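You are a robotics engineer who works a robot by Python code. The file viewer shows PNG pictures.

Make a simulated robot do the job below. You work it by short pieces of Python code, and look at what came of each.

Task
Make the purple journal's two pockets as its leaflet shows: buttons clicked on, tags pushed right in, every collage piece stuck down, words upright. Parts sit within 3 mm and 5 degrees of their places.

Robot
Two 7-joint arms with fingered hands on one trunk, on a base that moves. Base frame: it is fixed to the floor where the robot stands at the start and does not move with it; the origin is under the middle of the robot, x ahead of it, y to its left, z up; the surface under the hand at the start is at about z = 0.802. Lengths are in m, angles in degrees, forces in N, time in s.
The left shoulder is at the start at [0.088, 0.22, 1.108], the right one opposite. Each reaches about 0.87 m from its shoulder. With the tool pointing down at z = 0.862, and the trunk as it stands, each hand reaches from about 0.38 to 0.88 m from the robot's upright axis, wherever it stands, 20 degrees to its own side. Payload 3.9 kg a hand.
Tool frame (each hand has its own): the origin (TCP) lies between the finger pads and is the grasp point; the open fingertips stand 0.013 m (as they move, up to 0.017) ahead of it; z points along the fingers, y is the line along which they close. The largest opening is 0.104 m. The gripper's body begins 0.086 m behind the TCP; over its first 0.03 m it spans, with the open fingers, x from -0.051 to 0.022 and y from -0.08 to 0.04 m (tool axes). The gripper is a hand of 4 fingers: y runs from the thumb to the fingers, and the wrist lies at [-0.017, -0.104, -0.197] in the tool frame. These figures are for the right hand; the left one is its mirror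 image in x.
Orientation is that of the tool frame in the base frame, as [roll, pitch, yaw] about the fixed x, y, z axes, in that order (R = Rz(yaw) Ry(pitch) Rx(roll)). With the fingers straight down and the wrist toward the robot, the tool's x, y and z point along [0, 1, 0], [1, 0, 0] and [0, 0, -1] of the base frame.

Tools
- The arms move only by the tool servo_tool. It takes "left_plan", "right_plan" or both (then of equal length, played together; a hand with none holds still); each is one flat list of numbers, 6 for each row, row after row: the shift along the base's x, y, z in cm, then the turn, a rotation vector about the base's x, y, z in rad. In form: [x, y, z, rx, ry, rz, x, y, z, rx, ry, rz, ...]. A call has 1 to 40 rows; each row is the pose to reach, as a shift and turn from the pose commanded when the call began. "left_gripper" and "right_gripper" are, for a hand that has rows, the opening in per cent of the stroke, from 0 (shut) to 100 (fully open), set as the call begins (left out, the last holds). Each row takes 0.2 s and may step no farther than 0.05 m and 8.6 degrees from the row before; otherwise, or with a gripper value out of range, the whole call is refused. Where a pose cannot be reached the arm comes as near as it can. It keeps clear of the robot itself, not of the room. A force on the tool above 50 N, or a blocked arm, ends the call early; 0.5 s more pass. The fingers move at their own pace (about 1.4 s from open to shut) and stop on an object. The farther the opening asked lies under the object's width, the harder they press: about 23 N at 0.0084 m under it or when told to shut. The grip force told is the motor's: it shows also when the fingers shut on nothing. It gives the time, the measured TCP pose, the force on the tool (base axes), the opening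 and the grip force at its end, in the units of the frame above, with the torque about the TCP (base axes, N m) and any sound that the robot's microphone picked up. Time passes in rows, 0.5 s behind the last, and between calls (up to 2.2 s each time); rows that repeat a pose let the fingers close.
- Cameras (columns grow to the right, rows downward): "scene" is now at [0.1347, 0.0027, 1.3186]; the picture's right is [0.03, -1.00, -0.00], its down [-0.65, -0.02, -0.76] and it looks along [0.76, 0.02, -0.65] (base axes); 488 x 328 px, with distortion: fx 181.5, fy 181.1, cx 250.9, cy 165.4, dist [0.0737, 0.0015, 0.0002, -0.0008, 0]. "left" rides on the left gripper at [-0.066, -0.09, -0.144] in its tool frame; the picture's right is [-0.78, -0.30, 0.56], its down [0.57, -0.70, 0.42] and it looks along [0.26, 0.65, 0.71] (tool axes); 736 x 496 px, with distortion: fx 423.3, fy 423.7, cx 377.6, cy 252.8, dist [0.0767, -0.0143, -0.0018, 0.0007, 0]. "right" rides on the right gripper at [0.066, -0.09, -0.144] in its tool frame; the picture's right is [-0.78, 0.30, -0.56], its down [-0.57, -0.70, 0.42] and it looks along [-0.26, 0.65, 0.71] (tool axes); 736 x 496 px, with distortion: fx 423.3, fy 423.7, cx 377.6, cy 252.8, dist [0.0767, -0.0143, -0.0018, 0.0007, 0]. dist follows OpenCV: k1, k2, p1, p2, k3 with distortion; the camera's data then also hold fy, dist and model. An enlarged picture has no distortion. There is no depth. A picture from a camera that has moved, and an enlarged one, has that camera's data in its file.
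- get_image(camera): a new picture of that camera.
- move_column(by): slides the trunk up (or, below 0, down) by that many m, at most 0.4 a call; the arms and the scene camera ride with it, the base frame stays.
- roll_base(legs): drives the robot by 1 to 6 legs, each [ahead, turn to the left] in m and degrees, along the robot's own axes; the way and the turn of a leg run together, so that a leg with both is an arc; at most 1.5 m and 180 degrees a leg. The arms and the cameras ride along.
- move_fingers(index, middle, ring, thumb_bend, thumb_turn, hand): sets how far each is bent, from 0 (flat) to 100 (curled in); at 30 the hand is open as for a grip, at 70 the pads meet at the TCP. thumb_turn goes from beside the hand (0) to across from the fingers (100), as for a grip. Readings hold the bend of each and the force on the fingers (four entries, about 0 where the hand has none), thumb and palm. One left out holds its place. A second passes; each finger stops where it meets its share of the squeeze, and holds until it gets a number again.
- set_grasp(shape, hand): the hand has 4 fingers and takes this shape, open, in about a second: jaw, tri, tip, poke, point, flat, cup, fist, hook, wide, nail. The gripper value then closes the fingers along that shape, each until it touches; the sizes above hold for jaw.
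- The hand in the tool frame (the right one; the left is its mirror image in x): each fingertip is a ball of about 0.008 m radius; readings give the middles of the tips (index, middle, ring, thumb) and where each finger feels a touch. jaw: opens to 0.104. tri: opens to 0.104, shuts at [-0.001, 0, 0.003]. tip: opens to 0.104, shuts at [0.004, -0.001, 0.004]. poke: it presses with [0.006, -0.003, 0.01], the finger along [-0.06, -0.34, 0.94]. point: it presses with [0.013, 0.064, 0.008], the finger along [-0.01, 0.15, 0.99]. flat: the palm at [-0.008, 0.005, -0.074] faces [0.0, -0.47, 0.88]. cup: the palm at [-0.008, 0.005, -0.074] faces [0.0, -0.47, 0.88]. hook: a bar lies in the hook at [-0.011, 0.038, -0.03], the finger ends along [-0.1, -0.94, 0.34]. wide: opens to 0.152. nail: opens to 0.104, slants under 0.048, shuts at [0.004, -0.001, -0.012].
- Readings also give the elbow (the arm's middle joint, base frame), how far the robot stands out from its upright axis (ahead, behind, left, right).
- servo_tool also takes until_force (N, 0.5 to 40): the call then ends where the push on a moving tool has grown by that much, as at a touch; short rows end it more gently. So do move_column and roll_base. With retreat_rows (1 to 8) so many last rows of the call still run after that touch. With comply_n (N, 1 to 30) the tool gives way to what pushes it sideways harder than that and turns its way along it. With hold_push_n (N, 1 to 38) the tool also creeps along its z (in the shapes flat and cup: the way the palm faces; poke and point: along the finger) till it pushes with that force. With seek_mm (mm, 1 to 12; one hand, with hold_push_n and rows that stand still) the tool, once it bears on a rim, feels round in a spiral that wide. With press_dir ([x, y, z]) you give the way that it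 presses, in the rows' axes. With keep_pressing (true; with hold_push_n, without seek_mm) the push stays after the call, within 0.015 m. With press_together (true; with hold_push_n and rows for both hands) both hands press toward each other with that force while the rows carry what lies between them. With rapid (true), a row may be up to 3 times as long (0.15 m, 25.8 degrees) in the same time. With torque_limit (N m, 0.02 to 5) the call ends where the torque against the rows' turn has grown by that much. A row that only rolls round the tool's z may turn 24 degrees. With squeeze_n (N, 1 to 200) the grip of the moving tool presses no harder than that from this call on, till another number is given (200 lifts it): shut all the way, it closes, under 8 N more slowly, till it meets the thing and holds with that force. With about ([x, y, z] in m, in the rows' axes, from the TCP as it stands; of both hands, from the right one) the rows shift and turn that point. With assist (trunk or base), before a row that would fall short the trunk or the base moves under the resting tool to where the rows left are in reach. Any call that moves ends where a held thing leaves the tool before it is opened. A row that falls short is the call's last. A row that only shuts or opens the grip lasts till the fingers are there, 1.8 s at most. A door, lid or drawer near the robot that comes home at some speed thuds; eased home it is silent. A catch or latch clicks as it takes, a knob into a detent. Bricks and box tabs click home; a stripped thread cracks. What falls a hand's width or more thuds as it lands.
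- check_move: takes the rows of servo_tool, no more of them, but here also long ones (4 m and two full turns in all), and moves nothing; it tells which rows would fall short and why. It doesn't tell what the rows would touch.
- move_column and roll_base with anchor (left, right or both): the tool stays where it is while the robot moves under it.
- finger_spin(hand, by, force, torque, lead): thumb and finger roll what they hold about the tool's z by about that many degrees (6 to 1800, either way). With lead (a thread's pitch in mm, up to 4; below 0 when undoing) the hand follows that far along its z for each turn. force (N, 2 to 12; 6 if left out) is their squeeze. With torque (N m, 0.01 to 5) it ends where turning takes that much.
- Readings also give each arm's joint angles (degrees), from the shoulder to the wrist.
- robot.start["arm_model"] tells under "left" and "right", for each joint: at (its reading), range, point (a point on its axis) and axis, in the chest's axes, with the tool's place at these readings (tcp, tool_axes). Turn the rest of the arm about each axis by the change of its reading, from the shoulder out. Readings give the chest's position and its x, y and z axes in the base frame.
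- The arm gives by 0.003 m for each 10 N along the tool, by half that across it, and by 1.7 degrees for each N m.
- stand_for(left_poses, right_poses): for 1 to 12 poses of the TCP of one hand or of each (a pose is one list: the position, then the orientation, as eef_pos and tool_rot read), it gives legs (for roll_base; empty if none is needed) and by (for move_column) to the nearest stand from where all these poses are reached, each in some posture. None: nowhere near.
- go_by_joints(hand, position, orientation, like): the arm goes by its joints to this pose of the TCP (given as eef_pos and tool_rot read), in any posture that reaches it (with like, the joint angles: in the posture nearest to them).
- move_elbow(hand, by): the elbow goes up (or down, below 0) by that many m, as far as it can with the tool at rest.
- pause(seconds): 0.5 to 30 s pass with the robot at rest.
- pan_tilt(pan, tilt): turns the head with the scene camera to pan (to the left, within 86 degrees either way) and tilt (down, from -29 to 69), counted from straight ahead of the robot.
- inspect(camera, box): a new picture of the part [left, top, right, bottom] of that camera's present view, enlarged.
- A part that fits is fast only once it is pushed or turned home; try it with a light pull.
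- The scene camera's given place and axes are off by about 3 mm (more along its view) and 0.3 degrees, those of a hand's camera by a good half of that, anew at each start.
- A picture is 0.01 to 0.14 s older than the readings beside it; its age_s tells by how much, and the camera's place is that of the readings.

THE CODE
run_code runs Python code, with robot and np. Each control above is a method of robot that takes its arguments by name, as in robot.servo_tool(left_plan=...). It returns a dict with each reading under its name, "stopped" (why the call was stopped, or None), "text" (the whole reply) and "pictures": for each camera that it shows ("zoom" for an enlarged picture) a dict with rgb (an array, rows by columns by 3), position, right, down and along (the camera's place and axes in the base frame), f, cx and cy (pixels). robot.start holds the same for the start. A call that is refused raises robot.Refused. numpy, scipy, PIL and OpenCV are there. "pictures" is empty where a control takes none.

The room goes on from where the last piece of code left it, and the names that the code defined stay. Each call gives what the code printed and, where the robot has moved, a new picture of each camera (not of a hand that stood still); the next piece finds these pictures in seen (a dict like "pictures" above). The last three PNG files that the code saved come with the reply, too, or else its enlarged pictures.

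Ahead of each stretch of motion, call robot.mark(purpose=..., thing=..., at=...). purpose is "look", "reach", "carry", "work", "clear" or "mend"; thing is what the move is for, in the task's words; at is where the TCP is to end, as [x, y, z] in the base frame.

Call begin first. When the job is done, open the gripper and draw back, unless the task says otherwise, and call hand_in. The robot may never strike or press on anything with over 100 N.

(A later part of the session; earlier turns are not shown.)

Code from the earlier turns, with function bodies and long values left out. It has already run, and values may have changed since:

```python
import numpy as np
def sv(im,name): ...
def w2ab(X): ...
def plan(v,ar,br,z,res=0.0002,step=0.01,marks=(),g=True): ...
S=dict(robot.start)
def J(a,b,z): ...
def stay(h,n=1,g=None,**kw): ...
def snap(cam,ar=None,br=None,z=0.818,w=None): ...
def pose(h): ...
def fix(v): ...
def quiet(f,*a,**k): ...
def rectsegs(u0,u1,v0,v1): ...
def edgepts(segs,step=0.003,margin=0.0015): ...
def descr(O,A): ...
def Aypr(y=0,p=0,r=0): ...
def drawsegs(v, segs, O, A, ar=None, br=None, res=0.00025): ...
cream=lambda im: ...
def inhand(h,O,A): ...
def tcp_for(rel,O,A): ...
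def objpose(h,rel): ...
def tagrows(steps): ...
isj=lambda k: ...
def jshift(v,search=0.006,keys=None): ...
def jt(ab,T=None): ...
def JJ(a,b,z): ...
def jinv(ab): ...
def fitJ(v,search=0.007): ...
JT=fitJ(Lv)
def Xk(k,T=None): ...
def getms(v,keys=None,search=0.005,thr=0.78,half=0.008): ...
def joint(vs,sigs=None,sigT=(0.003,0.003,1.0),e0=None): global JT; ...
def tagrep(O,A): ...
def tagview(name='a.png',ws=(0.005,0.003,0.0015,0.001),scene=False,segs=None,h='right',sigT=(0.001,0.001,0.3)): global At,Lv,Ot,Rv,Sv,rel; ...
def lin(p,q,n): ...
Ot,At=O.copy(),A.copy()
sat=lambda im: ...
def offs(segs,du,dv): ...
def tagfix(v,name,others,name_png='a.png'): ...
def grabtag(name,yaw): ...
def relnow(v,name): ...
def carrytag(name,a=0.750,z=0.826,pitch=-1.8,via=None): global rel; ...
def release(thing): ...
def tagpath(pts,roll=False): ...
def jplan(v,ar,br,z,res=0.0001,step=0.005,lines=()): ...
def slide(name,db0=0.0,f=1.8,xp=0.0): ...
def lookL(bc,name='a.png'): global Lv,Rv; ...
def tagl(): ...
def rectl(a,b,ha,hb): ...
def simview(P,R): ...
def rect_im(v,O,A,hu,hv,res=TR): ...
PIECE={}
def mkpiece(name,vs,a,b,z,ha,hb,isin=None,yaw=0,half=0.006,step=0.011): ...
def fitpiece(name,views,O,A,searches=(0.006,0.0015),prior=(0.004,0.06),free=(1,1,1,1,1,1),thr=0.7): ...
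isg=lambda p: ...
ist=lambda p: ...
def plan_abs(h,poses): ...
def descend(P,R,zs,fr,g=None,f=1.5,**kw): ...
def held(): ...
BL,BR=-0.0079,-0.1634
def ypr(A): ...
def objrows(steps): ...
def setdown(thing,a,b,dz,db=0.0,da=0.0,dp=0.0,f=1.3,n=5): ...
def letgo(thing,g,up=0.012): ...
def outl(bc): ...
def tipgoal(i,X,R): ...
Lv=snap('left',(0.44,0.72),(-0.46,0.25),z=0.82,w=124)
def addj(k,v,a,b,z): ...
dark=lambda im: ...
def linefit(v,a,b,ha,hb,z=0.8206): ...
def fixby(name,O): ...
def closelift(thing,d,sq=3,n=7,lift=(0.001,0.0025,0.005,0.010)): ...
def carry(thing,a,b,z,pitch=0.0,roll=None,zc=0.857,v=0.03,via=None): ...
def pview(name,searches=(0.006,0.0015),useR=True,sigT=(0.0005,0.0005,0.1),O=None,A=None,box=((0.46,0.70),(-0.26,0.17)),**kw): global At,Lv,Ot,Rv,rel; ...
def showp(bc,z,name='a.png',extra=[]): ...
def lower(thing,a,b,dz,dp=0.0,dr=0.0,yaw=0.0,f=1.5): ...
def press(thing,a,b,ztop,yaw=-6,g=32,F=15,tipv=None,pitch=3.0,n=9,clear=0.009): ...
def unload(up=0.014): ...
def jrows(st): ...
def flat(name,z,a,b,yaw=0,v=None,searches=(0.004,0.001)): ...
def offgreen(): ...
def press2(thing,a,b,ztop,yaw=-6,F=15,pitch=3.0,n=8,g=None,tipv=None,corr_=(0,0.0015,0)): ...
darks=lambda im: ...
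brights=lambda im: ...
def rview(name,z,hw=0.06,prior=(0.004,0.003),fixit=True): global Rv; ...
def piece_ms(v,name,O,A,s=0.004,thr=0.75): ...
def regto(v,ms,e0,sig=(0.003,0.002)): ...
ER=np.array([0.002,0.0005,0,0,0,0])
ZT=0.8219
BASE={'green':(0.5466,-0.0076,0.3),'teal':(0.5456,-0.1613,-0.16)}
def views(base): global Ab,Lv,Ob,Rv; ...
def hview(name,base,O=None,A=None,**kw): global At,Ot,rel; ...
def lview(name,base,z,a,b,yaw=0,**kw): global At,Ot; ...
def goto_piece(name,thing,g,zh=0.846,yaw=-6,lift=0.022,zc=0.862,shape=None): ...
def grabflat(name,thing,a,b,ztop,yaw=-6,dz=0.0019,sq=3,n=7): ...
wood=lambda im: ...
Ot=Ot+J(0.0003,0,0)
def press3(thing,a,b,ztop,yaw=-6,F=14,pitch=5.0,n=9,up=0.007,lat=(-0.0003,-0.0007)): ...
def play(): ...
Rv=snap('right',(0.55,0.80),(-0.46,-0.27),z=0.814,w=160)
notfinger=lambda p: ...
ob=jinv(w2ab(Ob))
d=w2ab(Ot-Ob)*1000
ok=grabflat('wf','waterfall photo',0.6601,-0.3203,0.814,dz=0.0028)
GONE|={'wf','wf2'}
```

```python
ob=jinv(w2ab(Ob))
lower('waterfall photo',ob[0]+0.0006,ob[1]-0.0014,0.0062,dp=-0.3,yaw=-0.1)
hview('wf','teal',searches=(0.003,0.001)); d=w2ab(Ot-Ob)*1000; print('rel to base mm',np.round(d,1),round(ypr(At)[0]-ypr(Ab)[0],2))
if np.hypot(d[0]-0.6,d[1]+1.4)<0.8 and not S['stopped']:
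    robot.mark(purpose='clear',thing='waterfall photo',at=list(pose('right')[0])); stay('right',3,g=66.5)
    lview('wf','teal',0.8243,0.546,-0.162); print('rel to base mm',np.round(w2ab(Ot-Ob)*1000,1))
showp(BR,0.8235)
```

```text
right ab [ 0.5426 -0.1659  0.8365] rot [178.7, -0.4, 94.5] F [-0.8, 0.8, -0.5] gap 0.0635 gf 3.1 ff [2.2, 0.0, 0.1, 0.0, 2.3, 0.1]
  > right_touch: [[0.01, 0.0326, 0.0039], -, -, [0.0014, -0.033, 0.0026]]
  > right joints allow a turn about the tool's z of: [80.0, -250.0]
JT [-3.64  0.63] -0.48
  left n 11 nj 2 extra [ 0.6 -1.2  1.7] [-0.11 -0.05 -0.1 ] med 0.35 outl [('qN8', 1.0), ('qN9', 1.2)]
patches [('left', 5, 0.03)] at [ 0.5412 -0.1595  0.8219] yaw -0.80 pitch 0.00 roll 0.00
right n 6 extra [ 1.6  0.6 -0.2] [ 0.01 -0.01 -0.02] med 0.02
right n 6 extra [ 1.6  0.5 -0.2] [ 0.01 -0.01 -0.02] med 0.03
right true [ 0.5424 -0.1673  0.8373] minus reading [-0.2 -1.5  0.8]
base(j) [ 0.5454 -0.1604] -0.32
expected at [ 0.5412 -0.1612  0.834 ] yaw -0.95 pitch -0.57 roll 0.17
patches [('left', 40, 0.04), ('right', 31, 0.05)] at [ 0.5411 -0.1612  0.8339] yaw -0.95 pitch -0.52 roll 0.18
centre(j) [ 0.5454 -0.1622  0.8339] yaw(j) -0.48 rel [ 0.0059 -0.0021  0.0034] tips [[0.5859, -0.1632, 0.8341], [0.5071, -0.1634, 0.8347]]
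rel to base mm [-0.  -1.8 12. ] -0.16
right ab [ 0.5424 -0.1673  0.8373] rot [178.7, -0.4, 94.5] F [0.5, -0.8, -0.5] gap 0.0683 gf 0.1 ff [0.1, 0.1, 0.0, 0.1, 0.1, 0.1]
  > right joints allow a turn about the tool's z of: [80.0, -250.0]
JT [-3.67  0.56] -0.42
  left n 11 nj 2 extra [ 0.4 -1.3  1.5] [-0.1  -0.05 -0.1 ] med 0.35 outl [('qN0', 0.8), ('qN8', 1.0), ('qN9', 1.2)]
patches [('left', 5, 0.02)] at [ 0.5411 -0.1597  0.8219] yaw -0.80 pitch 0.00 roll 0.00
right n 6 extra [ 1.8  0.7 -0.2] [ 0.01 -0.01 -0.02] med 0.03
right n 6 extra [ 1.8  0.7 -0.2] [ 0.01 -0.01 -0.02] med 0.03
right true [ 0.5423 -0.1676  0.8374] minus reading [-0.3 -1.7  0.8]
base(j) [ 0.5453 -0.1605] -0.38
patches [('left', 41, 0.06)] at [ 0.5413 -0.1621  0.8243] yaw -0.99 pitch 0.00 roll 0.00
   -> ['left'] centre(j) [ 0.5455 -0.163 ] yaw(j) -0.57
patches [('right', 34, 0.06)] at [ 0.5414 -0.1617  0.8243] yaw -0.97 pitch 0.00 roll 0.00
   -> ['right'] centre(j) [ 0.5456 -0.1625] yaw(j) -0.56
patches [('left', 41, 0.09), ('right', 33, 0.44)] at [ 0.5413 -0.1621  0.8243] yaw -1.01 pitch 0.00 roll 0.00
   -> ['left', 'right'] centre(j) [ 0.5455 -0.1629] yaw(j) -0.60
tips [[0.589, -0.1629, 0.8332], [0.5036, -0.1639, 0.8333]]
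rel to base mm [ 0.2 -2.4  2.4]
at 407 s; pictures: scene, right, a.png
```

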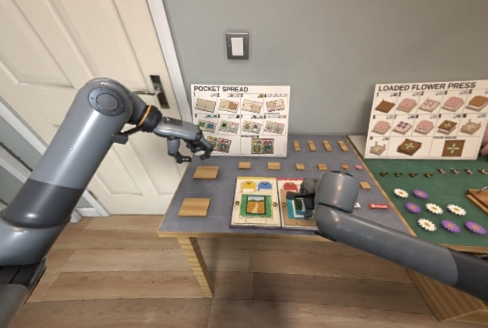

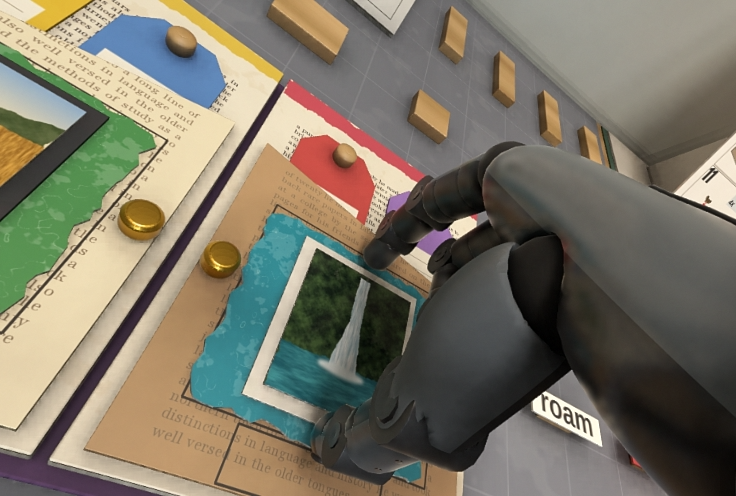

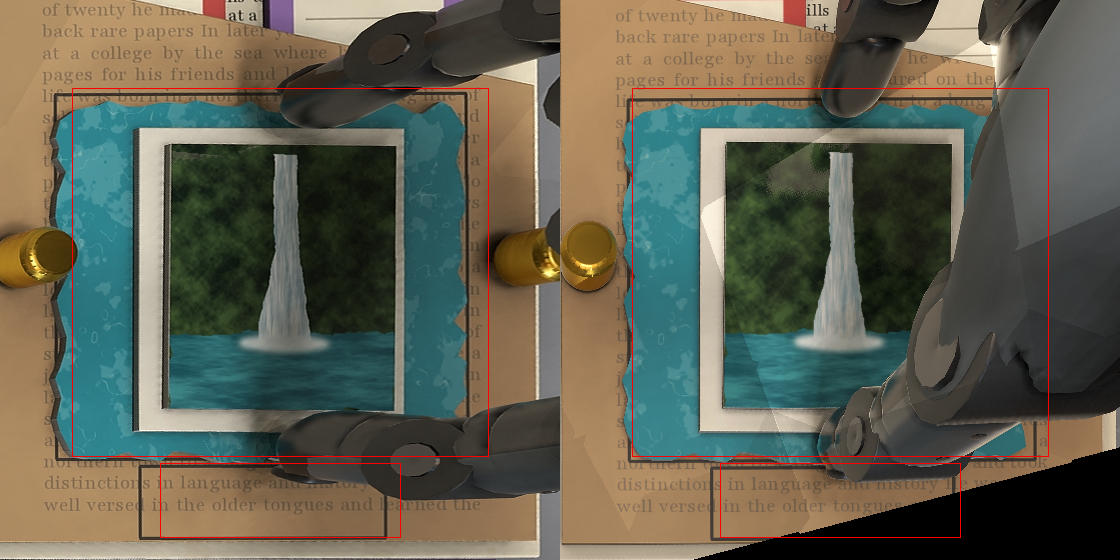

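```python
press3('waterfall photo',0.5457,-0.1625,0.8243,lat=(0.0,-0.0007))
lview('wf','teal',0.8243,0.546,-0.1625); print('rel to base mm',np.round(w2ab(Ot-Ob)*1000,1))
PIECE['roam']=dict(O=J(0.5655,-0.3200,0.814)); PIECE['dream']=dict(O=J(0.5655,-0.4095,0.814))
PIN=np.array([0.004,-0.0008,0])
goto_piece('roam','roam label',28,zh=0.842,yaw=-16,zc=0.856)
print(S['right_fingertips'])
Rv=snap('right',(0.53,0.61),(-0.37,-0.22),z=0.814,w=160); Rv.extra=ER.copy(); getms(Rv,keys=['roam','qN6','qN11','orange']); joint([Rv],e0=[ER],sigT=(1e-5,1e-5,1e-3)); fix(Rv)
sv(plan(Rv,(0.535,0.605),(-0.37,-0.27),0.814,res=0.0001,step=0.01),'a.png')
```

```text
right ab [ 0.5005 -0.1674  0.8431] rot [-175.0, 0.2, 95.8] F [0.1, 0.2, -0.7] gap 0.0685 gf 0.1 ff [0.0, 0.0, 0.0, 0.0, 0.0, 0.1]
  > right joints allow a turn about the tool's z of: [80.0, -250.0]
right ab [ 0.4996 -0.1687  0.8377] rot [-176.8, -0.2, 95.8] F [-1.7, -0.9, 13.9] gap 0.067 gf 0.2 ff [13.4, 0.1, 0.0, 0.0, 0.1, 0.0]
  > right_touch: [[0.0138, 0.0441, 0.0119], -, -, -]
  > right joints allow a turn about the tool's z of: [80.0, -250.0]
mean [-2.04, -1.51, 14.26]
JT [-3.61  1.44] -0.48
  left n 9 nj 0 extra [ 1.4 -1.5  1.6] [-0.1  -0.05 -0.11] med 0.66 outl [('qN0', 0.7), ('qN5', 2.6), ('qN8', 0.7), ('qN9', 1.1), ('qN11', 0.9)]
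patches [('left', 5, 0.09)] at [ 0.5414 -0.1584  0.8219] yaw -0.74 pitch 0.00 roll 0.00
right n 6 extra [ 0.6 -2.  -0.8] [ 0.02 -0.01 -0.01] med 0.01
right n 6 extra [ 0.6 -2.  -0.8] [ 0.02 -0.01 -0.01] med 0.02
right true [ 0.5008 -0.1679  0.8394] minus reading [1.3 0.8 1.7]
base(j) [ 0.5456 -0.1601] -0.26
patches [('left', 28, 0.1)] at [ 0.5415 -0.1605  0.8243] yaw -0.86 pitch 0.00 roll 0.00
   -> ['left'] centre(j) [ 0.5457 -0.1622] yaw(j) -0.39
patches [('right', 28, 0.06)] at [ 0.5417 -0.1602  0.8243] yaw -0.93 pitch 0.00 roll 0.00
   -> ['right'] centre(j) [ 0.5459 -0.1619] yaw(j) -0.45
patches [('left', 28, 0.19), ('right', 27, 0.18)] at [ 0.5416 -0.1603  0.8243] yaw -0.91 pitch 0.00 roll 0.00
   -> ['left', 'right'] centre(j) [ 0.5458 -0.1621] yaw(j) -0.43
tips [[0.5469, -0.1634, 0.832], [0.4619, -0.1665, 0.8387]]
rel to base mm [ 0.2 -2.   2.4]
right ab [ 0.5656 -0.3235  0.8441] rot [179.2, 0.2, 85.8] F [0.2, 1.3, 0.6] gap 0.031 gf 0.1 ff [0.1, 0.0, 0.0, 0.0, 0.0, 0.0]
  > right joints allow a turn about the tool's z of: [100.0, -230.0]
[[0.0093, 0.0207, 0.0038], [-0.0111, -0.004, -0.0464], [-0.0303, -0.0073, -0.0536], [-0.0008, -0.0234, 0.0029]]
JT [-3.61  1.44] -0.48
  right n 2 nj 2 extra [2.4 1.4 1. ] [-0.05  0.04  0.06] med 0.02 outl []
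right true [ 0.5651 -0.3265  0.8441] minus reading [-0.5 -3.   0. ]
at 414 s; pictures: scene, right, a.png
```

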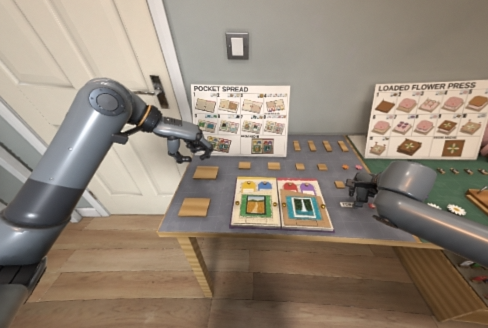

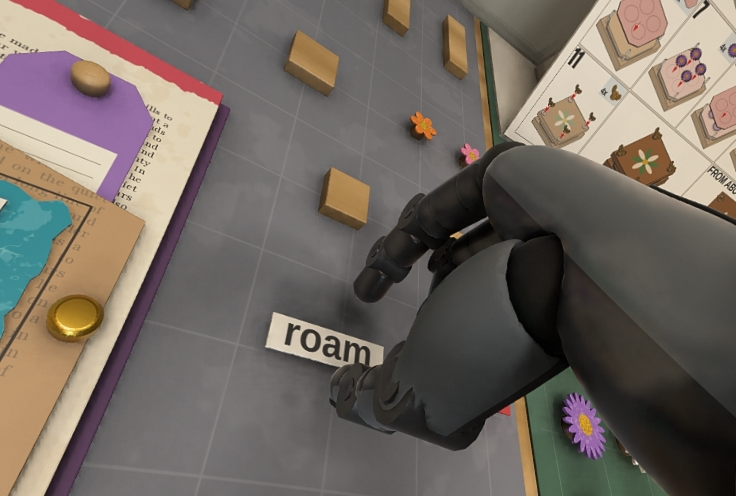

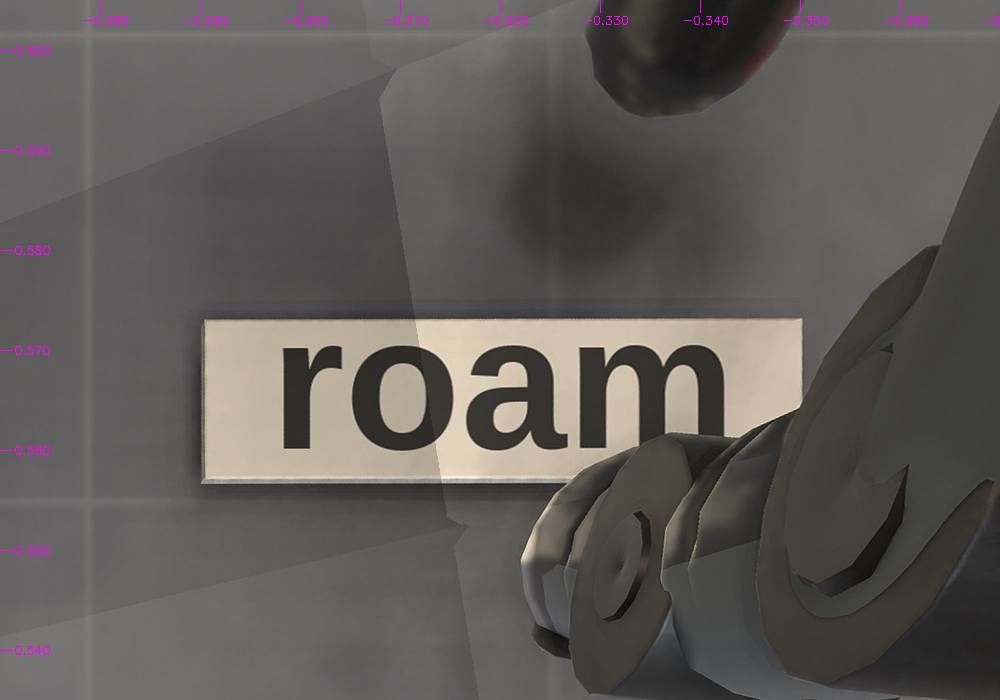

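```python
mkpiece('roam',[Rv],0.5652,-0.32035,0.814,0.0075,0.024,None,half=0.004,step=0.0045)
PIECE['roam']['pts']=[q for q in PIECE['roam']['pts'] if not(q[0]<0.001 and q[1]<-0.003)]; print(len(PIECE['roam']['pts']))
PIN=np.array([0.004,-0.0012,0])
ok=grabflat('roam','roam label',0.5652,-0.32035,0.814,yaw=-16,dz=0.0033); GONE|={'roam'}
if ok:
    O,A=rview('roam',0.8237,hw=0.045,prior=(0.003,0.1),fixit=False); rel=inhand('right',O,A); print(np.round(rel[0],4))
```

```text
roam 30 patches
22
right ab [ 0.5642 -0.3205  0.8147] rot [179.4, -0.3, 85.8] F [0.5, 0.3, 1.9] gap 0.0311 gf 0.1 ff [0.0, 0.0, 0.0, 0.0, 2.2, 0.0]
  > right_touch: [-, -, -, [0.004, -0.0269, 0.0128]]
  > right joints allow a turn about the tool's z of: [100.0, -230.0]
right ab [ 0.5633 -0.3213  0.8148] rot [179.5, -0.3, 85.8] F [-1.4, 0.2, 2.8] gap 0.0142 gf 3.2 ff [1.8, 0.1, 0.1, 0.1, 5.7, 0.0]
  > right_touch: [[0.0063, 0.0101, 0.003], -, -, [0.0038, -0.0116, 0.0089]]
  > right joints allow a turn about the tool's z of: [100.0, -230.0]
[[0.0082, 0.0159, 0.0041], [-0.011, -0.0031, -0.0518], [-0.0304, -0.0061, -0.0586], [-0.0007, -0.0123, 0.003]]
right ab [ 0.5632 -0.3225  0.8238] rot [179.4, -0.2, 85.8] F [0.3, -0.2, 0.7] gap 0.0142 gf 3.3 ff [2.5, 0.0, 0.0, 0.2, 2.6, 0.1]
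  > right_touch: [[0.0057, 0.0109, 0.0037], -, -, [0.0027, -0.0051, 0.0027]]
  > right joints allow a turn about the tool's z of: [100.0, -230.0]
right true [ 0.5629 -0.3243  0.8247] minus reading [-0.3 -1.8  0.9]
patches [('right', 20, 0.04)] at [ 0.5655 -0.322   0.8231] yaw 1.12 pitch 2.12 roll -0.71
[[ 0.5805 -0.3208  0.8208]
 [ 0.5525 -0.3218  0.8216]]
[0.003  0.0019 0.0017]
at 419 s; pictures: scene, right, a.png
```

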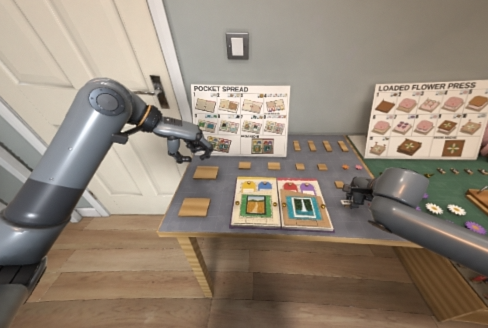

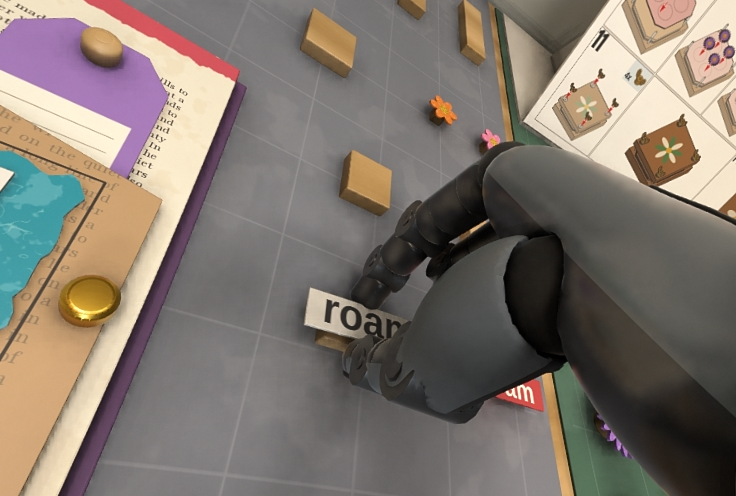

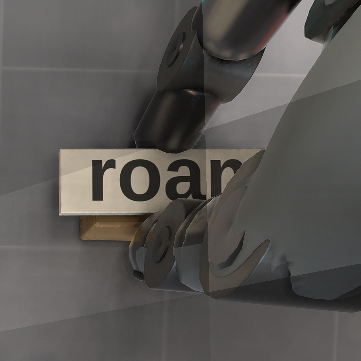

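```python
pview(None,useR=False)
LABREL={}
for base,bc in (('green',BL),('teal',BR)):
    a,b,y=BASE[base]; Ob,Ab=fitpiece(base,[Lv],JJ(a,b,ZT),Aypr(JT[2]+y),(0.003,0.001),free=(1,1,0,0,0,1)); ob=jinv(w2ab(Ob))
    lf=linefit(Lv,0.4895 if base=='green' else 0.490,bc+(0 if base=='green' else 0.0007),0.0091,0.031); print(lf)
    c=np.array([(lf['top'].mean()+lf['bot'].mean())/2,(lf['left'].mean()+lf['right'].mean())/2]); yo=np.degrees((lf['bot'][0]-lf['bot'][1]+lf['top'][0]-lf['top'][1])/2/0.038)
    LABREL[base]=c-ob[:2]; print(base,np.round(ob[:2],4),'label',np.round(c,4),'rel',np.round(LABREL[base]*1000,1),'yaw',round(yo,2),round(ypr(Ab)[0]-JT[2],2))
rel=(np.array([0.003,0.002,0.0025]),rel[1])
carry('roam label',0.4900,-0.0080,0.8385,pitch=0.5,roll=0,v=0.034,zc=0.852)
hview('roam','green'); print('rel to base mm',np.round(w2ab(Ot-Ob)*1000,1),round(ypr(At)[0]-ypr(Ab)[0],2)); sv(np.hstack([rect_im(v,Ot,At,0.05,0.06) for v in (Lv,Rv)]),'a.png')
```

```text
JT [-2.71  1.08] -0.44
  left n 11 nj 2 extra [-0.7 -1.2  1. ] [-0.1  -0.04 -0.1 ] med 0.17 outl [('qN8', 1.4), ('qN9', 1.5)]
patches [('left', 7, 0.02)] at [ 0.5441 -0.0059  0.8219] yaw -0.03 pitch 0.00 roll 0.00
{'top': array([0.4989, 0.4988]), 'bot': array([0.4799, 0.4796]), 'left': array([0.0222, 0.0225]), 'right': array([-0.0396, -0.0394])}
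green [ 0.5463 -0.0073] label [ 0.4893 -0.0086] rel [-57.   -1.3] yaw 0.3 0.41
patches [('left', 5, 0.03)] at [ 0.5422 -0.1595  0.8219] yaw -0.60 pitch 0.00 roll 0.00
{'top': array([0.4993, 0.4994]), 'bot': array([0.481 , 0.4808]), 'left': array([-0.1325, -0.1324]), 'right': array([-0.1944, -0.1944])}
teal [ 0.5455 -0.1609] label [ 0.4901 -0.1634] rel [-55.4  -2.6] yaw 0.08 -0.16
right ab [ 0.4868 -0.0062  0.8396] rot [178.2, -1.3, 84.3] F [-0.1, 0.1, 0.5] gap 0.0142 gf 2.6 ff [2.7, 0.0, 0.1, 0.2, 2.6, 0.0]
  > right_touch: [[0.006, 0.0111, 0.0036], -, -, [0.0016, -0.004, 0.0017]]
  > right joints allow a turn about the tool's z of: [50.0, -240.0]
JT [-3.53  0.88] -0.52
  left n 10 nj 2 extra [-0.5 -1.4  0.9] [-0.1  -0.05 -0.11] med 0.21 outl [('qN9', 1.4)]
patches [('left', 10, 0.06)] at [ 0.5436 -0.006   0.8219] yaw -0.23 pitch 0.00 roll 0.00
right n 5 extra [ 2.  -0.2  0.2] [ 0.01 -0.02 -0.03] med 0.03
right n 6 extra [ 2.  -0.2  0.1] [ 0.02 -0.03 -0.04] med 0.04
right true [ 0.4872 -0.0077  0.8407] minus reading [ 0.4 -1.6  1.1]
base(j) [ 0.5465 -0.0072] 0.28
expected at [ 0.4901 -0.0055  0.8383] yaw -0.32 pitch 0.66 roll -0.01
patches [('left', 22, 0.08), ('right', 20, 0.1)] at [ 0.4901 -0.0053  0.8391] yaw -0.07 pitch 3.27 roll 0.33
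centre(j) [ 0.4929 -0.007   0.8391] yaw(j) 0.45 rel [0.0031 0.002  0.0017] tips [[0.5078, -0.0062, 0.8372], [0.4798, -0.0068, 0.8373]]
rel to base mm [-53.6   0.7  17.2] 0.17
at 423 s; pictures: scene, right, a.png
```

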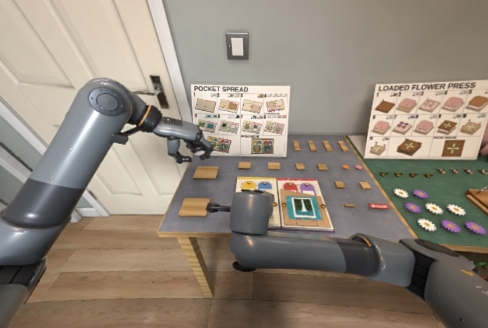

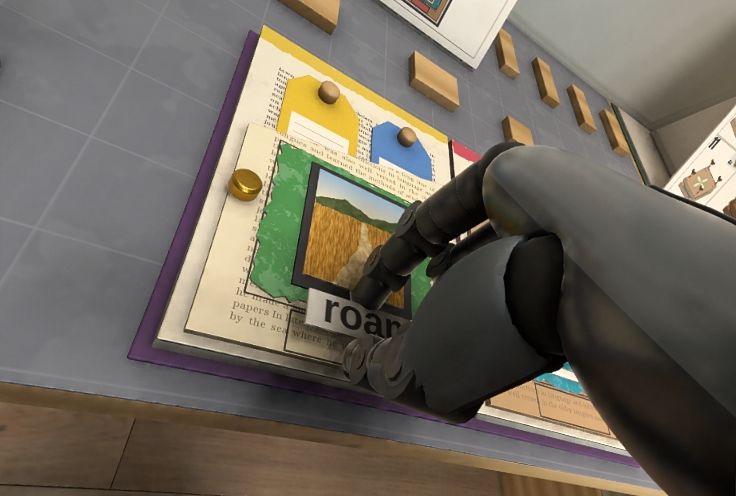

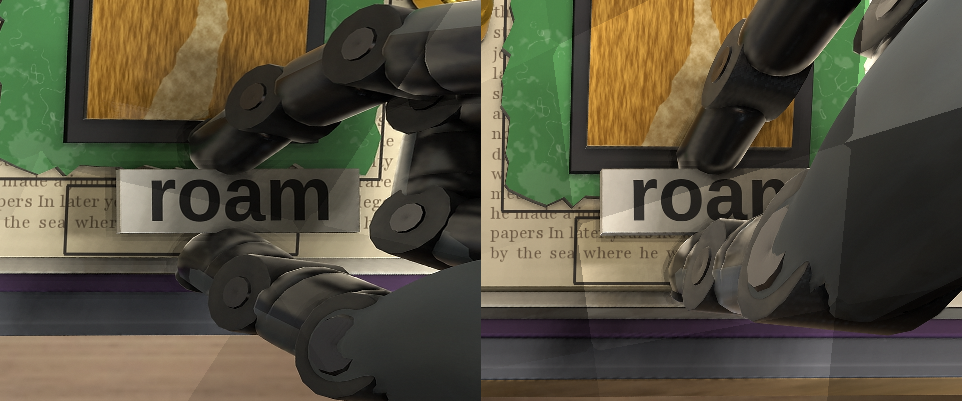

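```python
def jrel(): return (jinv(w2ab(Ot))-jinv(w2ab(Ob)))*1000
ob=jinv(w2ab(Ob))
lower('roam label',ob[0]-0.0567,ob[1]-0.0010,0.0040,dp=-2.0,yaw=0.3)
hview('roam','green',searches=(0.003,0.001)); d=jrel(); print('rel to base mm',np.round(d,1),round(ypr(At)[0]-ypr(Ab)[0],2))
if np.hypot(d[0]+56.7,d[1]+1.0)<0.9 and not S['stopped']:
    robot.mark(purpose='clear',thing='roam label',at=list(pose('right')[0])); stay('right',3,g=19)
    lview('roam','green',0.8218,0.4897,-0.0083); print('rel to base mm',np.round(jrel(),1))
sv(np.hstack([jplan(v,(0.465,0.535),(BL-0.05,BL+0.05),0.8212,res=0.0002,step=0) for v in (Lv,Rv)]),'a.png')
```

```text
right ab [ 0.4846 -0.0061  0.837 ] rot [176.3, -2.1, 84.5] F [-0.1, -0.6, 0.3] gap 0.0142 gf 2.7 ff [2.6, 0.0, 0.0, 0.0, 2.6, 0.1]
  > right_touch: [[0.0064, 0.0111, 0.0027], -, -, [0.0016, -0.0049, 0.0016]]
  > right joints allow a turn about the tool's z of: [50.0, -290.0]
JT [-3.38  0.79] -0.6
  left n 10 nj 2 extra [-0.3 -1.2  1. ] [-0.11 -0.04 -0.1 ] med 0.18 outl [('qN9', 1.6)]
patches [('left', 8, 0.03)] at [ 0.5436 -0.0059  0.8219] yaw -0.26 pitch 0.00 roll 0.00
right n 5 extra [2.4 0.4 0.7] [-0.01  0.01  0.01] med 0.03
right n 5 extra [2.4 0.4 0.7] [-0.  0.  0.] med 0.02
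right true [ 0.4847 -0.0086  0.8377] minus reading [ 0.1 -2.4  0.7]
base(j) [ 0.5462 -0.007 ] 0.34
expected at [ 0.4876 -0.0061  0.8362] yaw 0.03 pitch 1.21 roll 0.52
patches [('left', 22, 0.04), ('right', 20, 0.05)] at [ 0.4877 -0.0062  0.8361] yaw 0.03 pitch 1.63 roll 0.42
centre(j) [ 0.4902 -0.008   0.8361] yaw(j) 0.63 rel [0.003  0.002  0.0018] tips [[0.5051, -0.007, 0.8349], [0.4771, -0.0076, 0.834]]
rel to base mm [-56.   -0.9  14.2] 0.3
right ab [ 0.4847 -0.0086  0.8377] rot [176.3, -2.1, 84.5] F [0.1, -0.2, -0.5] gap 0.0206 gf 0.0 ff [0.0, 0.0, 0.0, 0.1, 0.0, 0.0]
  > right joints allow a turn about the tool's z of: [50.0, -290.0]
JT [-3.31  0.68] -0.64
  left n 9 nj 2 extra [-0.3 -1.2  1. ] [-0.11 -0.04 -0.1 ] med 0.16 outl [('qN9', 1.6)]
patches [('left', 8, 0.03)] at [ 0.5436 -0.0059  0.8219] yaw -0.27 pitch 0.00 roll 0.00
right n 5 extra [2.3 0.5 1. ] [-0.01  0.02  0.02] med 0.02
right n 5 extra [2.4 0.5 0.9] [-0.  0. -0.] med 0.01
right true [ 0.4847 -0.0086  0.8374] minus reading [ 0.1 -2.6  0.4]
base(j) [ 0.546 -0.007] 0.37
patches [('left', 22, 0.05)] at [ 0.4874 -0.006   0.8218] yaw -2.58 pitch 0.00 roll 0.00
   -> ['left'] centre(j) [ 0.4898 -0.0077] yaw(j) -1.94
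patches [('right', 22, 0.03)] at [ 0.4874 -0.006   0.8218] yaw -2.58 pitch 0.00 roll 0.00
   -> ['right'] centre(j) [ 0.4898 -0.0077] yaw(j) -1.94
patches [('left', 22, 0.06), ('right', 22, 0.04)] at [ 0.4874 -0.006   0.8218] yaw -2.58 pitch 0.00 roll 0.00
   -> ['left', 'right'] centre(j) [ 0.4898 -0.0077] yaw(j) -1.94
tips [[0.5064, -0.0081, 0.8344], [0.4696, -0.005, 0.8332]]
rel to base mm [-56.2  -0.7  -0.1]
at 425 s; pictures: scene, right, a.png
```

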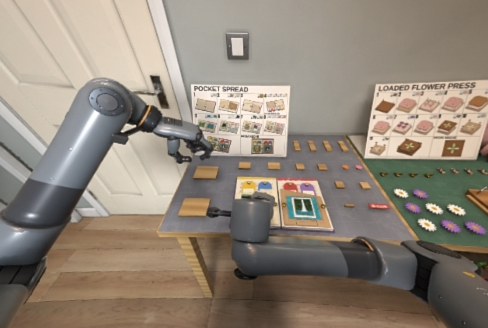

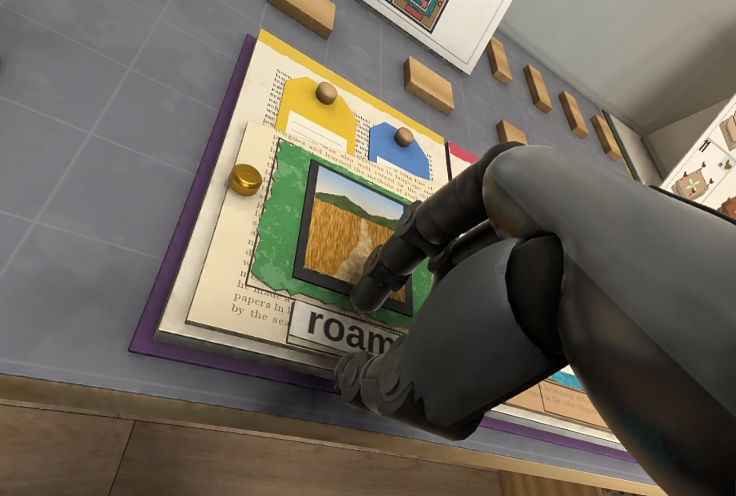

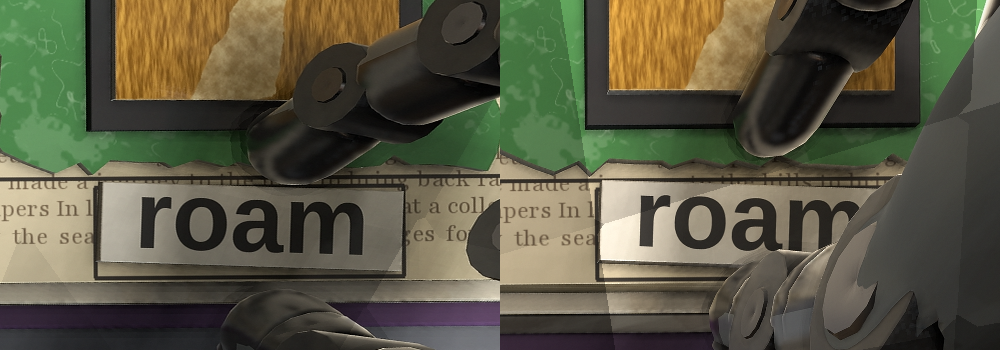

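```python
print(S['right_fingertips'])
press3('roam label',0.4895,-0.0078,0.8218,yaw=-16,pitch=0.0,up=0.005,lat=(0,-0.0005),F=13)
lview('roam','green',0.8218,0.4897,-0.0078,yaw=-2); print('rel to base mm',np.round(jrel(),1))
sv(np.hstack([jplan(v,(0.465,0.535),(BL-0.05,BL+0.05),0.8212,res=0.0002,step=0) for v in (Lv,Rv)]),'a.png')
```

```text
[[0.0075, 0.0175, 0.0044], [-0.0112, -0.0039, -0.0463], [-0.0299, -0.0072, -0.0539], [-0.0001, -0.0186, 0.003]]
right ab [ 0.468  -0.0084  0.8357] rot [179.8, 0.1, 85.7] F [0.0, 0.4, 0.2] gap 0.0205 gf 0.1 ff [0.0, 0.0, 0.0, 0.0, 0.1, 0.1]
  > right joints allow a turn about the tool's z of: [0.0, -280.0]
right ab [ 0.4688 -0.009   0.8326] rot [179.0, -0.4, 85.5] F [0.5, 1.5, 13.7] gap 0.0205 gf 0.1 ff [13.5, 0.0, 0.0, 0.0, 0.0, 0.0]
  > right_touch: [[0.0127, 0.0174, 0.0128], -, -, -]
  > right joints allow a turn about the tool's z of: [0.0, -280.0]
mean [0.96, 0.5, 13.11]
JT [-2.54  0.84] -0.56
  left n 8 nj 2 extra [-0.5 -1.4 -0.1] [-0.1  -0.04 -0.1 ] med 0.17 outl []
patches [('left', 9, 0.07)] at [ 0.5441 -0.0062  0.8219] yaw -0.03 pitch 0.00 roll 0.00
right n 6 extra [ 2.4  0.4 -0.8] [ 0.03 -0.04 -0.07] med 0.06
right n 7 extra [ 2.5  0.4 -0.9] [ 0.04 -0.05 -0.1 ] med 0.06
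right true [ 0.4682 -0.0107  0.8344] minus reading [-0.5 -1.7  1.8]
base(j) [ 0.5459 -0.0073] 0.53
patches [('left', 13, 0.05)] at [ 0.4876 -0.0063  0.8218] yaw -2.37 pitch 0.00 roll 0.00
   -> ['left'] centre(j) [ 0.4894 -0.0081] yaw(j) -1.80
patches [('right', 13, 0.04)] at [ 0.4878 -0.0062  0.8218] yaw -2.25 pitch 0.00 roll 0.00
   -> ['right'] centre(j) [ 0.4895 -0.0079] yaw(j) -1.68
patches [('left', 12, 0.13), ('right', 13, 0.12)] at [ 0.4877 -0.0062  0.8218] yaw -2.19 pitch 0.00 roll 0.00
   -> ['left', 'right'] centre(j) [ 0.4895 -0.008 ] yaw(j) -1.62
tips [[0.4876, -0.0096, 0.8306], [0.4522, -0.0077, 0.8311]]
rel to base mm [-56.4  -0.6  -0.1]
at 429 s; pictures: scene, right, a.png
```

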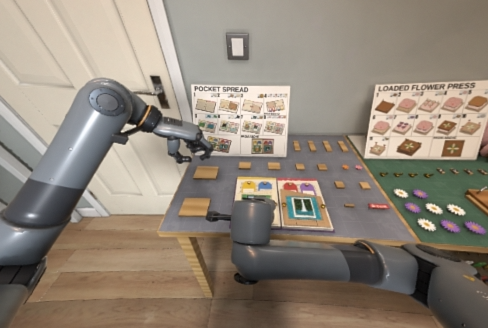

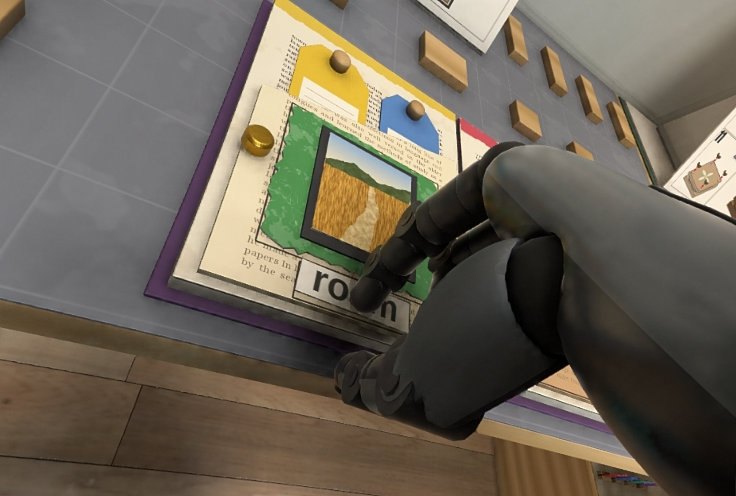

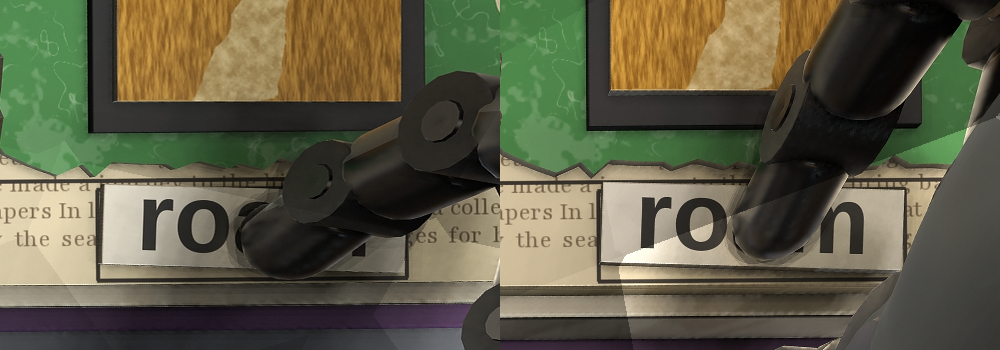

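```python
PIECE['dream']=dict(O=J(0.5652,-0.4100,0.814))
goto_piece('dream','dream label',28,zh=0.840,yaw=-16,zc=0.856)
Rv=snap('right',(0.53,0.79),(-0.46,-0.30),z=0.814,w=160); Rv.extra=ER.copy(); getms(Rv,keys=['dream','pink','orange']); joint([Rv],e0=[ER],sigT=(1e-5,1e-5,1e-3)); fix(Rv)
sv(plan(Rv,(0.535,0.605),(-0.46,-0.36),0.814,res=0.0001,step=0.01),'a.png'); sv(plan(Rv,(0.735,0.785),(-0.45,-0.35),0.814,res=0.0001,step=0.01),'b.png')
```

```text
right ab [ 0.5652 -0.4111  0.8389] rot [179.5, 0.0, 86.2] F [-0.1, -0.1, -0.3] gap 0.0286 gf 0.0 ff [0.0, 0.1, 0.1, 0.1, 0.0, 0.0]
  > right joints allow a turn about the tool's z of: [120.0, -210.0]
JT [-2.54  0.84] -0.56
  right n 3 nj 3 extra [1.6 0.2 0.2] [-0.07  0.05  0.03] med 0.11 outl []
right true [ 0.5651 -0.4127  0.8396] minus reading [-0.1 -1.7  0.7]
at 433 s; pictures: scene, right, a.png, b.png
```

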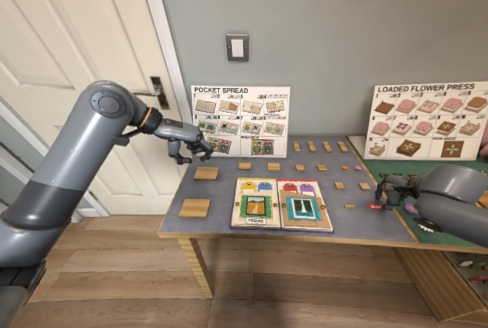

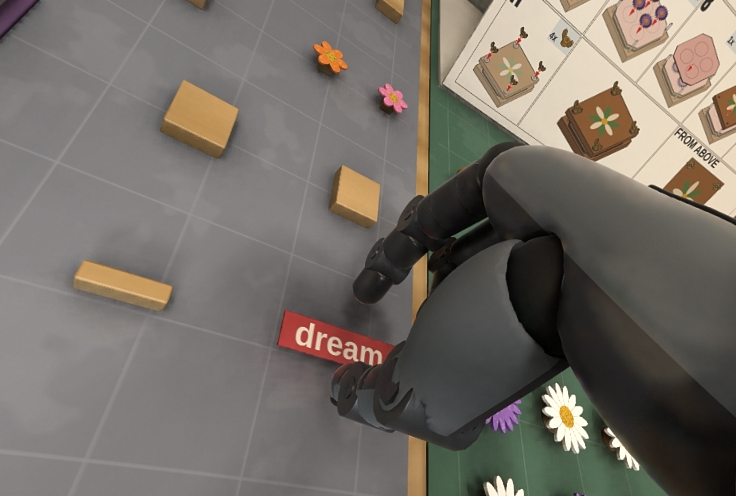

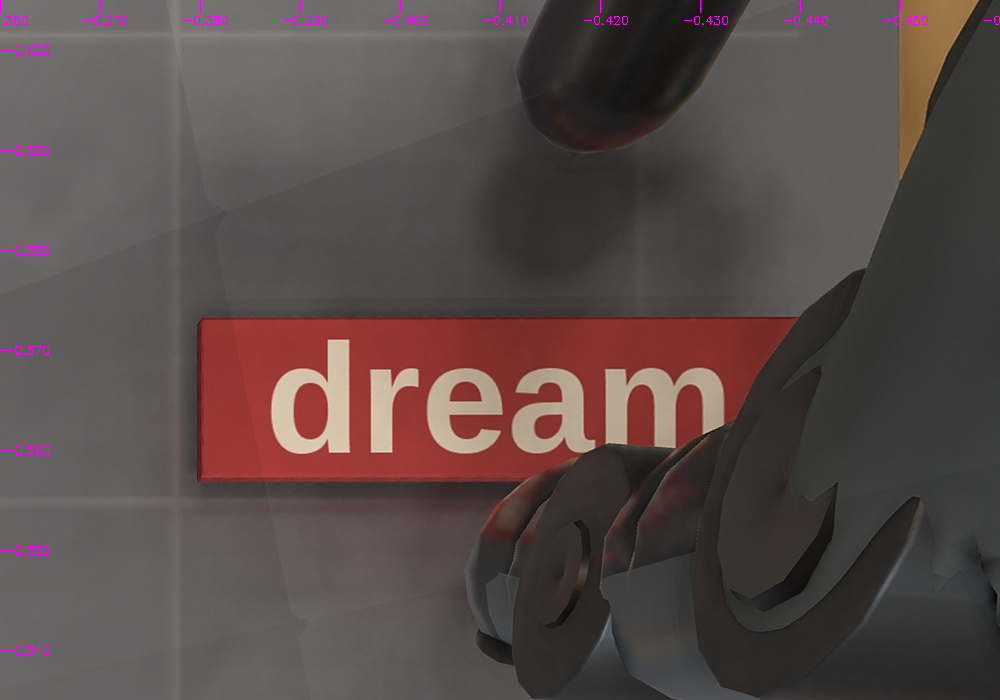

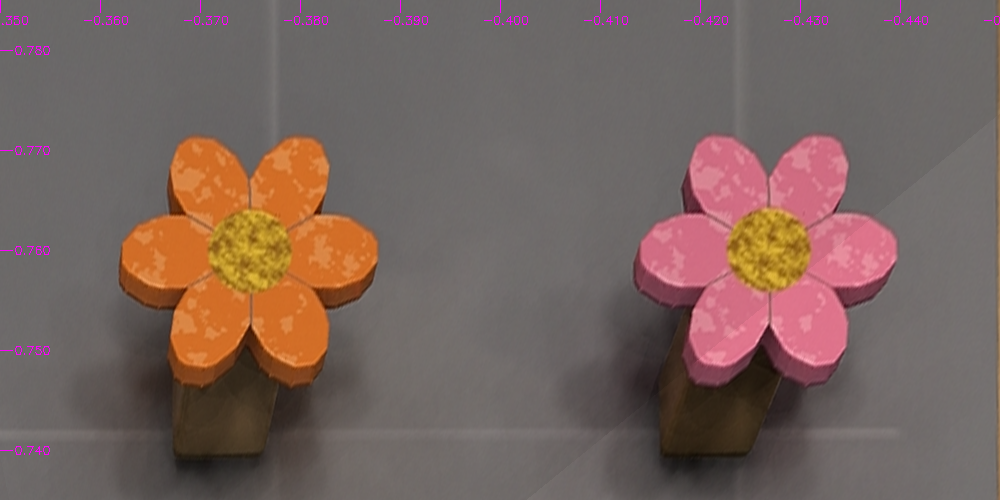

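```python
mkpiece('dream',[Rv],0.5653,-0.41005,0.814,0.0075,0.024,None,half=0.004,step=0.0045)
PIECE['dream']['pts']=[q for q in PIECE['dream']['pts'] if not(q[0]<0.001 and q[1]<0.0) and q[1]>-0.018]; print(len(PIECE['dream']['pts']))
mkpiece('pink',[Rv],0.7601,-0.4269,0.814,0.008,0.008,None,half=0.004,step=0.004)
ok=grabflat('dream','dream label',0.5653,-0.41005,0.814,yaw=-16,dz=0.004); GONE|={'dream'}
if ok:
    O,A=rview('dream',0.8237,hw=0.045,prior=(0.003,0.1),fixit=False); rel=inhand('right',O,A); print(np.round(rel[0],4))
    carry('dream label',0.4895,-0.1634,0.8385,pitch=0.5,roll=0,v=0.034,zc=0.850)
    hview('dream','teal'); print('rel to base mm',np.round(jrel(),1),round(ypr(At)[0]-ypr(Ab)[0],2)); sv(np.hstack([rect_im(v,Ot,At,0.05,0.06) for v in (Lv,Rv)]),'a.png')
```

```text
dream 30 patches
19
pink 9 patches
right ab [ 0.5659 -0.4127  0.8171] rot [179.1, -0.1, 85.7] F [0.4, 0.5, -0.2] gap 0.0286 gf 0.1 ff [0.1, 0.1, 0.0, 0.0, 0.1, 0.1]
  > right joints allow a turn about the tool's z of: [120.0, -30.0]
right ab [ 0.5664 -0.4126  0.8173] rot [179.1, -0.1, 85.7] F [1.5, 0.8, 0.0] gap 0.0104 gf 3.4 ff [4.1, 0.0, 0.0, 0.1, 2.7, 0.0]
  > right_touch: [[0.006, 0.0061, 0.0046], -, -, [0.0013, -0.0095, 0.0028]]
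  > right joints allow a turn about the tool's z of: [120.0, -30.0]
[[0.0074, 0.0116, 0.0041], [-0.011, -0.0041, -0.0519], [-0.0296, -0.0058, -0.0592], [0.0002, -0.016, 0.0023]]
right ab [ 0.5651 -0.4146  0.8266] rot [179.0, -0.1, 85.7] F [-0.2, -0.2, -0.3] gap 0.0103 gf 3.2 ff [3.3, 0.1, 0.1, 0.1, 3.3, 0.0]
  > right_touch: [[0.0052, 0.0062, 0.0048], -, -, [0.0016, -0.0091, 0.0042]]
  > right joints allow a turn about the tool's z of: [120.0, -30.0]
right true [ 0.5648 -0.4164  0.8275] minus reading [-0.3 -1.8  0.9]
patches [('right', 18, 0.02)] at [ 0.5629 -0.413   0.8232] yaw 0.60 pitch 0.05 roll -0.15
[[ 0.578  -0.4126  0.8236]
 [ 0.5495 -0.4118  0.8249]]
[ 0.0028 -0.0028  0.0042]
right ab [ 0.4915 -0.1614  0.8403] rot [179.7, 0.3, 84.7] F [0.5, -0.5, 0.1] gap 0.0103 gf 2.9 ff [3.4, 0.1, 0.1, 0.2, 3.2, 0.1]
  > right_touch: [[0.0063, 0.0061, 0.0051], -, -, [0.0027, -0.0089, 0.0036]]
  > right joints allow a turn about the tool's z of: [60.0, -270.0]
JT [-2.63 -0.49] -0.58
  left n 8 nj 0 extra [-1.  -1.4  1.1] [-0.1  -0.05 -0.1 ] med 0.3 outl [('qN9', 1.4)]
patches [('left', 5, 0.08)] at [ 0.5425 -0.161   0.8219] yaw -0.63 pitch 0.00 roll 0.00
right n 6 extra [ 3.9 -0.1 -0.1] [ 0.02 -0.01 -0.04] med 0.02
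right n 6 extra [ 3.9 -0.1 -0. ] [ 0.02 -0.01 -0.03] med 0.02
right true [ 0.4918 -0.1646  0.8425] minus reading [ 0.3 -3.1  2.2]
base(j) [ 0.5458 -0.1608] -0.04
expected at [ 0.4899 -0.1611  0.8383] yaw -0.37 pitch 0.83 roll -0.34
patches [('left', 19, 0.05), ('right', 18, 0.05)] at [ 0.49   -0.1612  0.8378] yaw -0.36 pitch 0.07 roll -0.23
centre(j) [ 0.4934 -0.1616  0.8378] yaw(j) 0.22 rel [ 0.0027 -0.0027  0.0047] tips [[0.5084, -0.1611, 0.8385], [0.4799, -0.1602, 0.8402]]
rel to base mm [-52.5  -0.8  15.9] 0.27
at 441 s; pictures: scene, right, a.png
```

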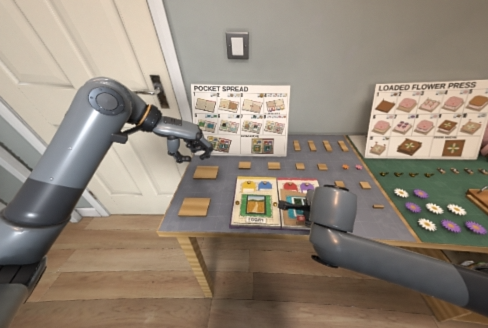

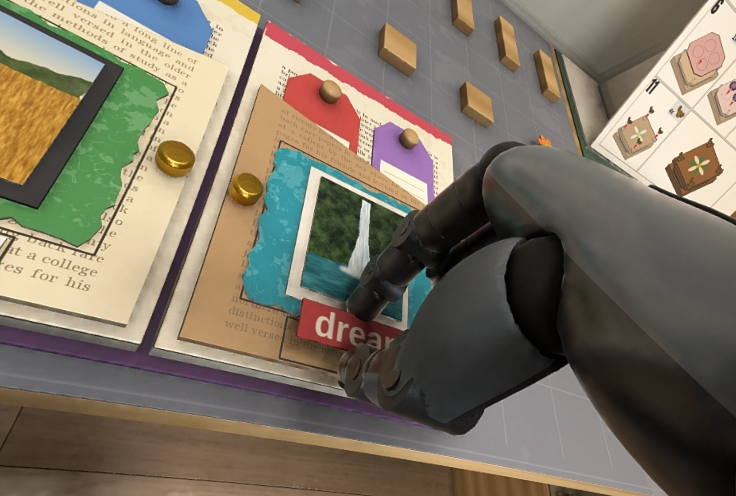

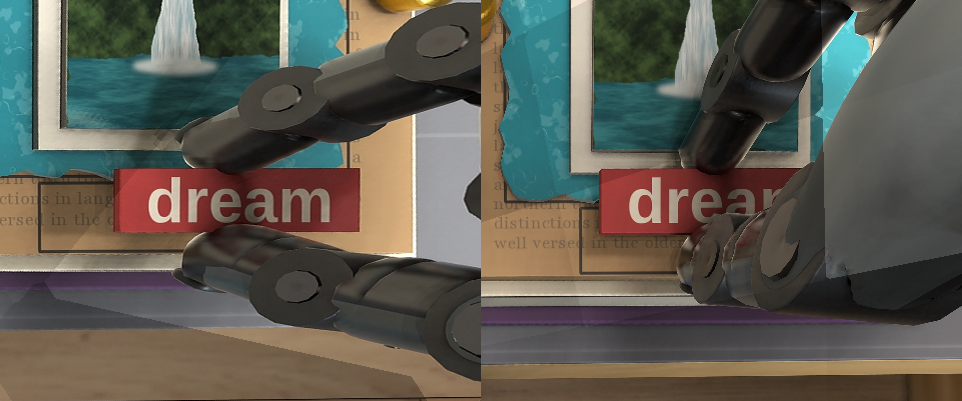

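```python
ob=jinv(w2ab(Ob))
lower('dream label',ob[0]-0.0556,ob[1]-0.0025,0.0048,dp=0,yaw=0.5)
hview('dream','teal',searches=(0.003,0.001)); d=jrel(); print('rel to base mm',np.round(d,1),round(ypr(At)[0]-ypr(Ab)[0],2))
if np.hypot(d[0]+55.6,d[1]+2.5)<1.0 and not S['stopped']:
    robot.mark(purpose='clear',thing='dream label',at=list(pose('right')[0])); stay('right',3,g=18)
    lview('dream','teal',0.8218,0.490,-0.1634); print('rel to base mm',np.round(jrel(),1))
sv(np.hstack([jplan(v,(0.465,0.535),(BR-0.05,BR+0.05),0.8212,res=0.0002,step=0) for v in (Lv,Rv)]),'a.png')
```

```text
right ab [ 0.4845 -0.1636  0.8365] rot [179.7, 0.2, 84.7] F [-0.1, -0.2, -0.2] gap 0.0103 gf 2.9 ff [3.3, 0.0, 0.1, 0.0, 3.1, 0.0]
  > right_touch: [[0.0059, 0.0062, 0.0052], -, -, [0.0013, -0.0084, 0.0037]]
  > right joints allow a turn about the tool's z of: [60.0, -270.0]
JT [-3.06 -0.85] -0.44
  left n 9 nj 0 extra [-0.8 -1.2  1.4] [-0.1  -0.05 -0.1 ] med 0.39 outl [('qN9', 1.2)]
patches [('left', 5, 0.08)] at [ 0.5421 -0.161   0.8219] yaw -0.79 pitch 0.00 roll 0.00
right n 6 extra [ 3.8 -0.8  1.2] [-0.    0.02  0.02] med 0.03
right n 6 extra [ 3.8 -0.8  1.2] [-0.    0.02  0.01] med 0.03
right true [ 0.486  -0.1671  0.8382] minus reading [ 1.5 -3.4  1.7]
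base(j) [ 0.5457 -0.1604] -0.35
expected at [ 0.4842 -0.1637  0.8334] yaw -0.41 pitch 0.02 roll -0.13
patches [('left', 19, 0.07), ('right', 18, 0.07)] at [ 0.4842 -0.1636  0.8336] yaw -0.39 pitch -0.33 roll -0.23
centre(j) [ 0.4878 -0.1635  0.8336] yaw(j) 0.05 rel [ 0.0028 -0.0028  0.0046] tips [[0.503, -0.1632, 0.8341], [0.4744, -0.1622, 0.8358]]
rel to base mm [-57.9  -3.1  11.7] 0.4
at 442 s; pictures: scene, right, a.png
```

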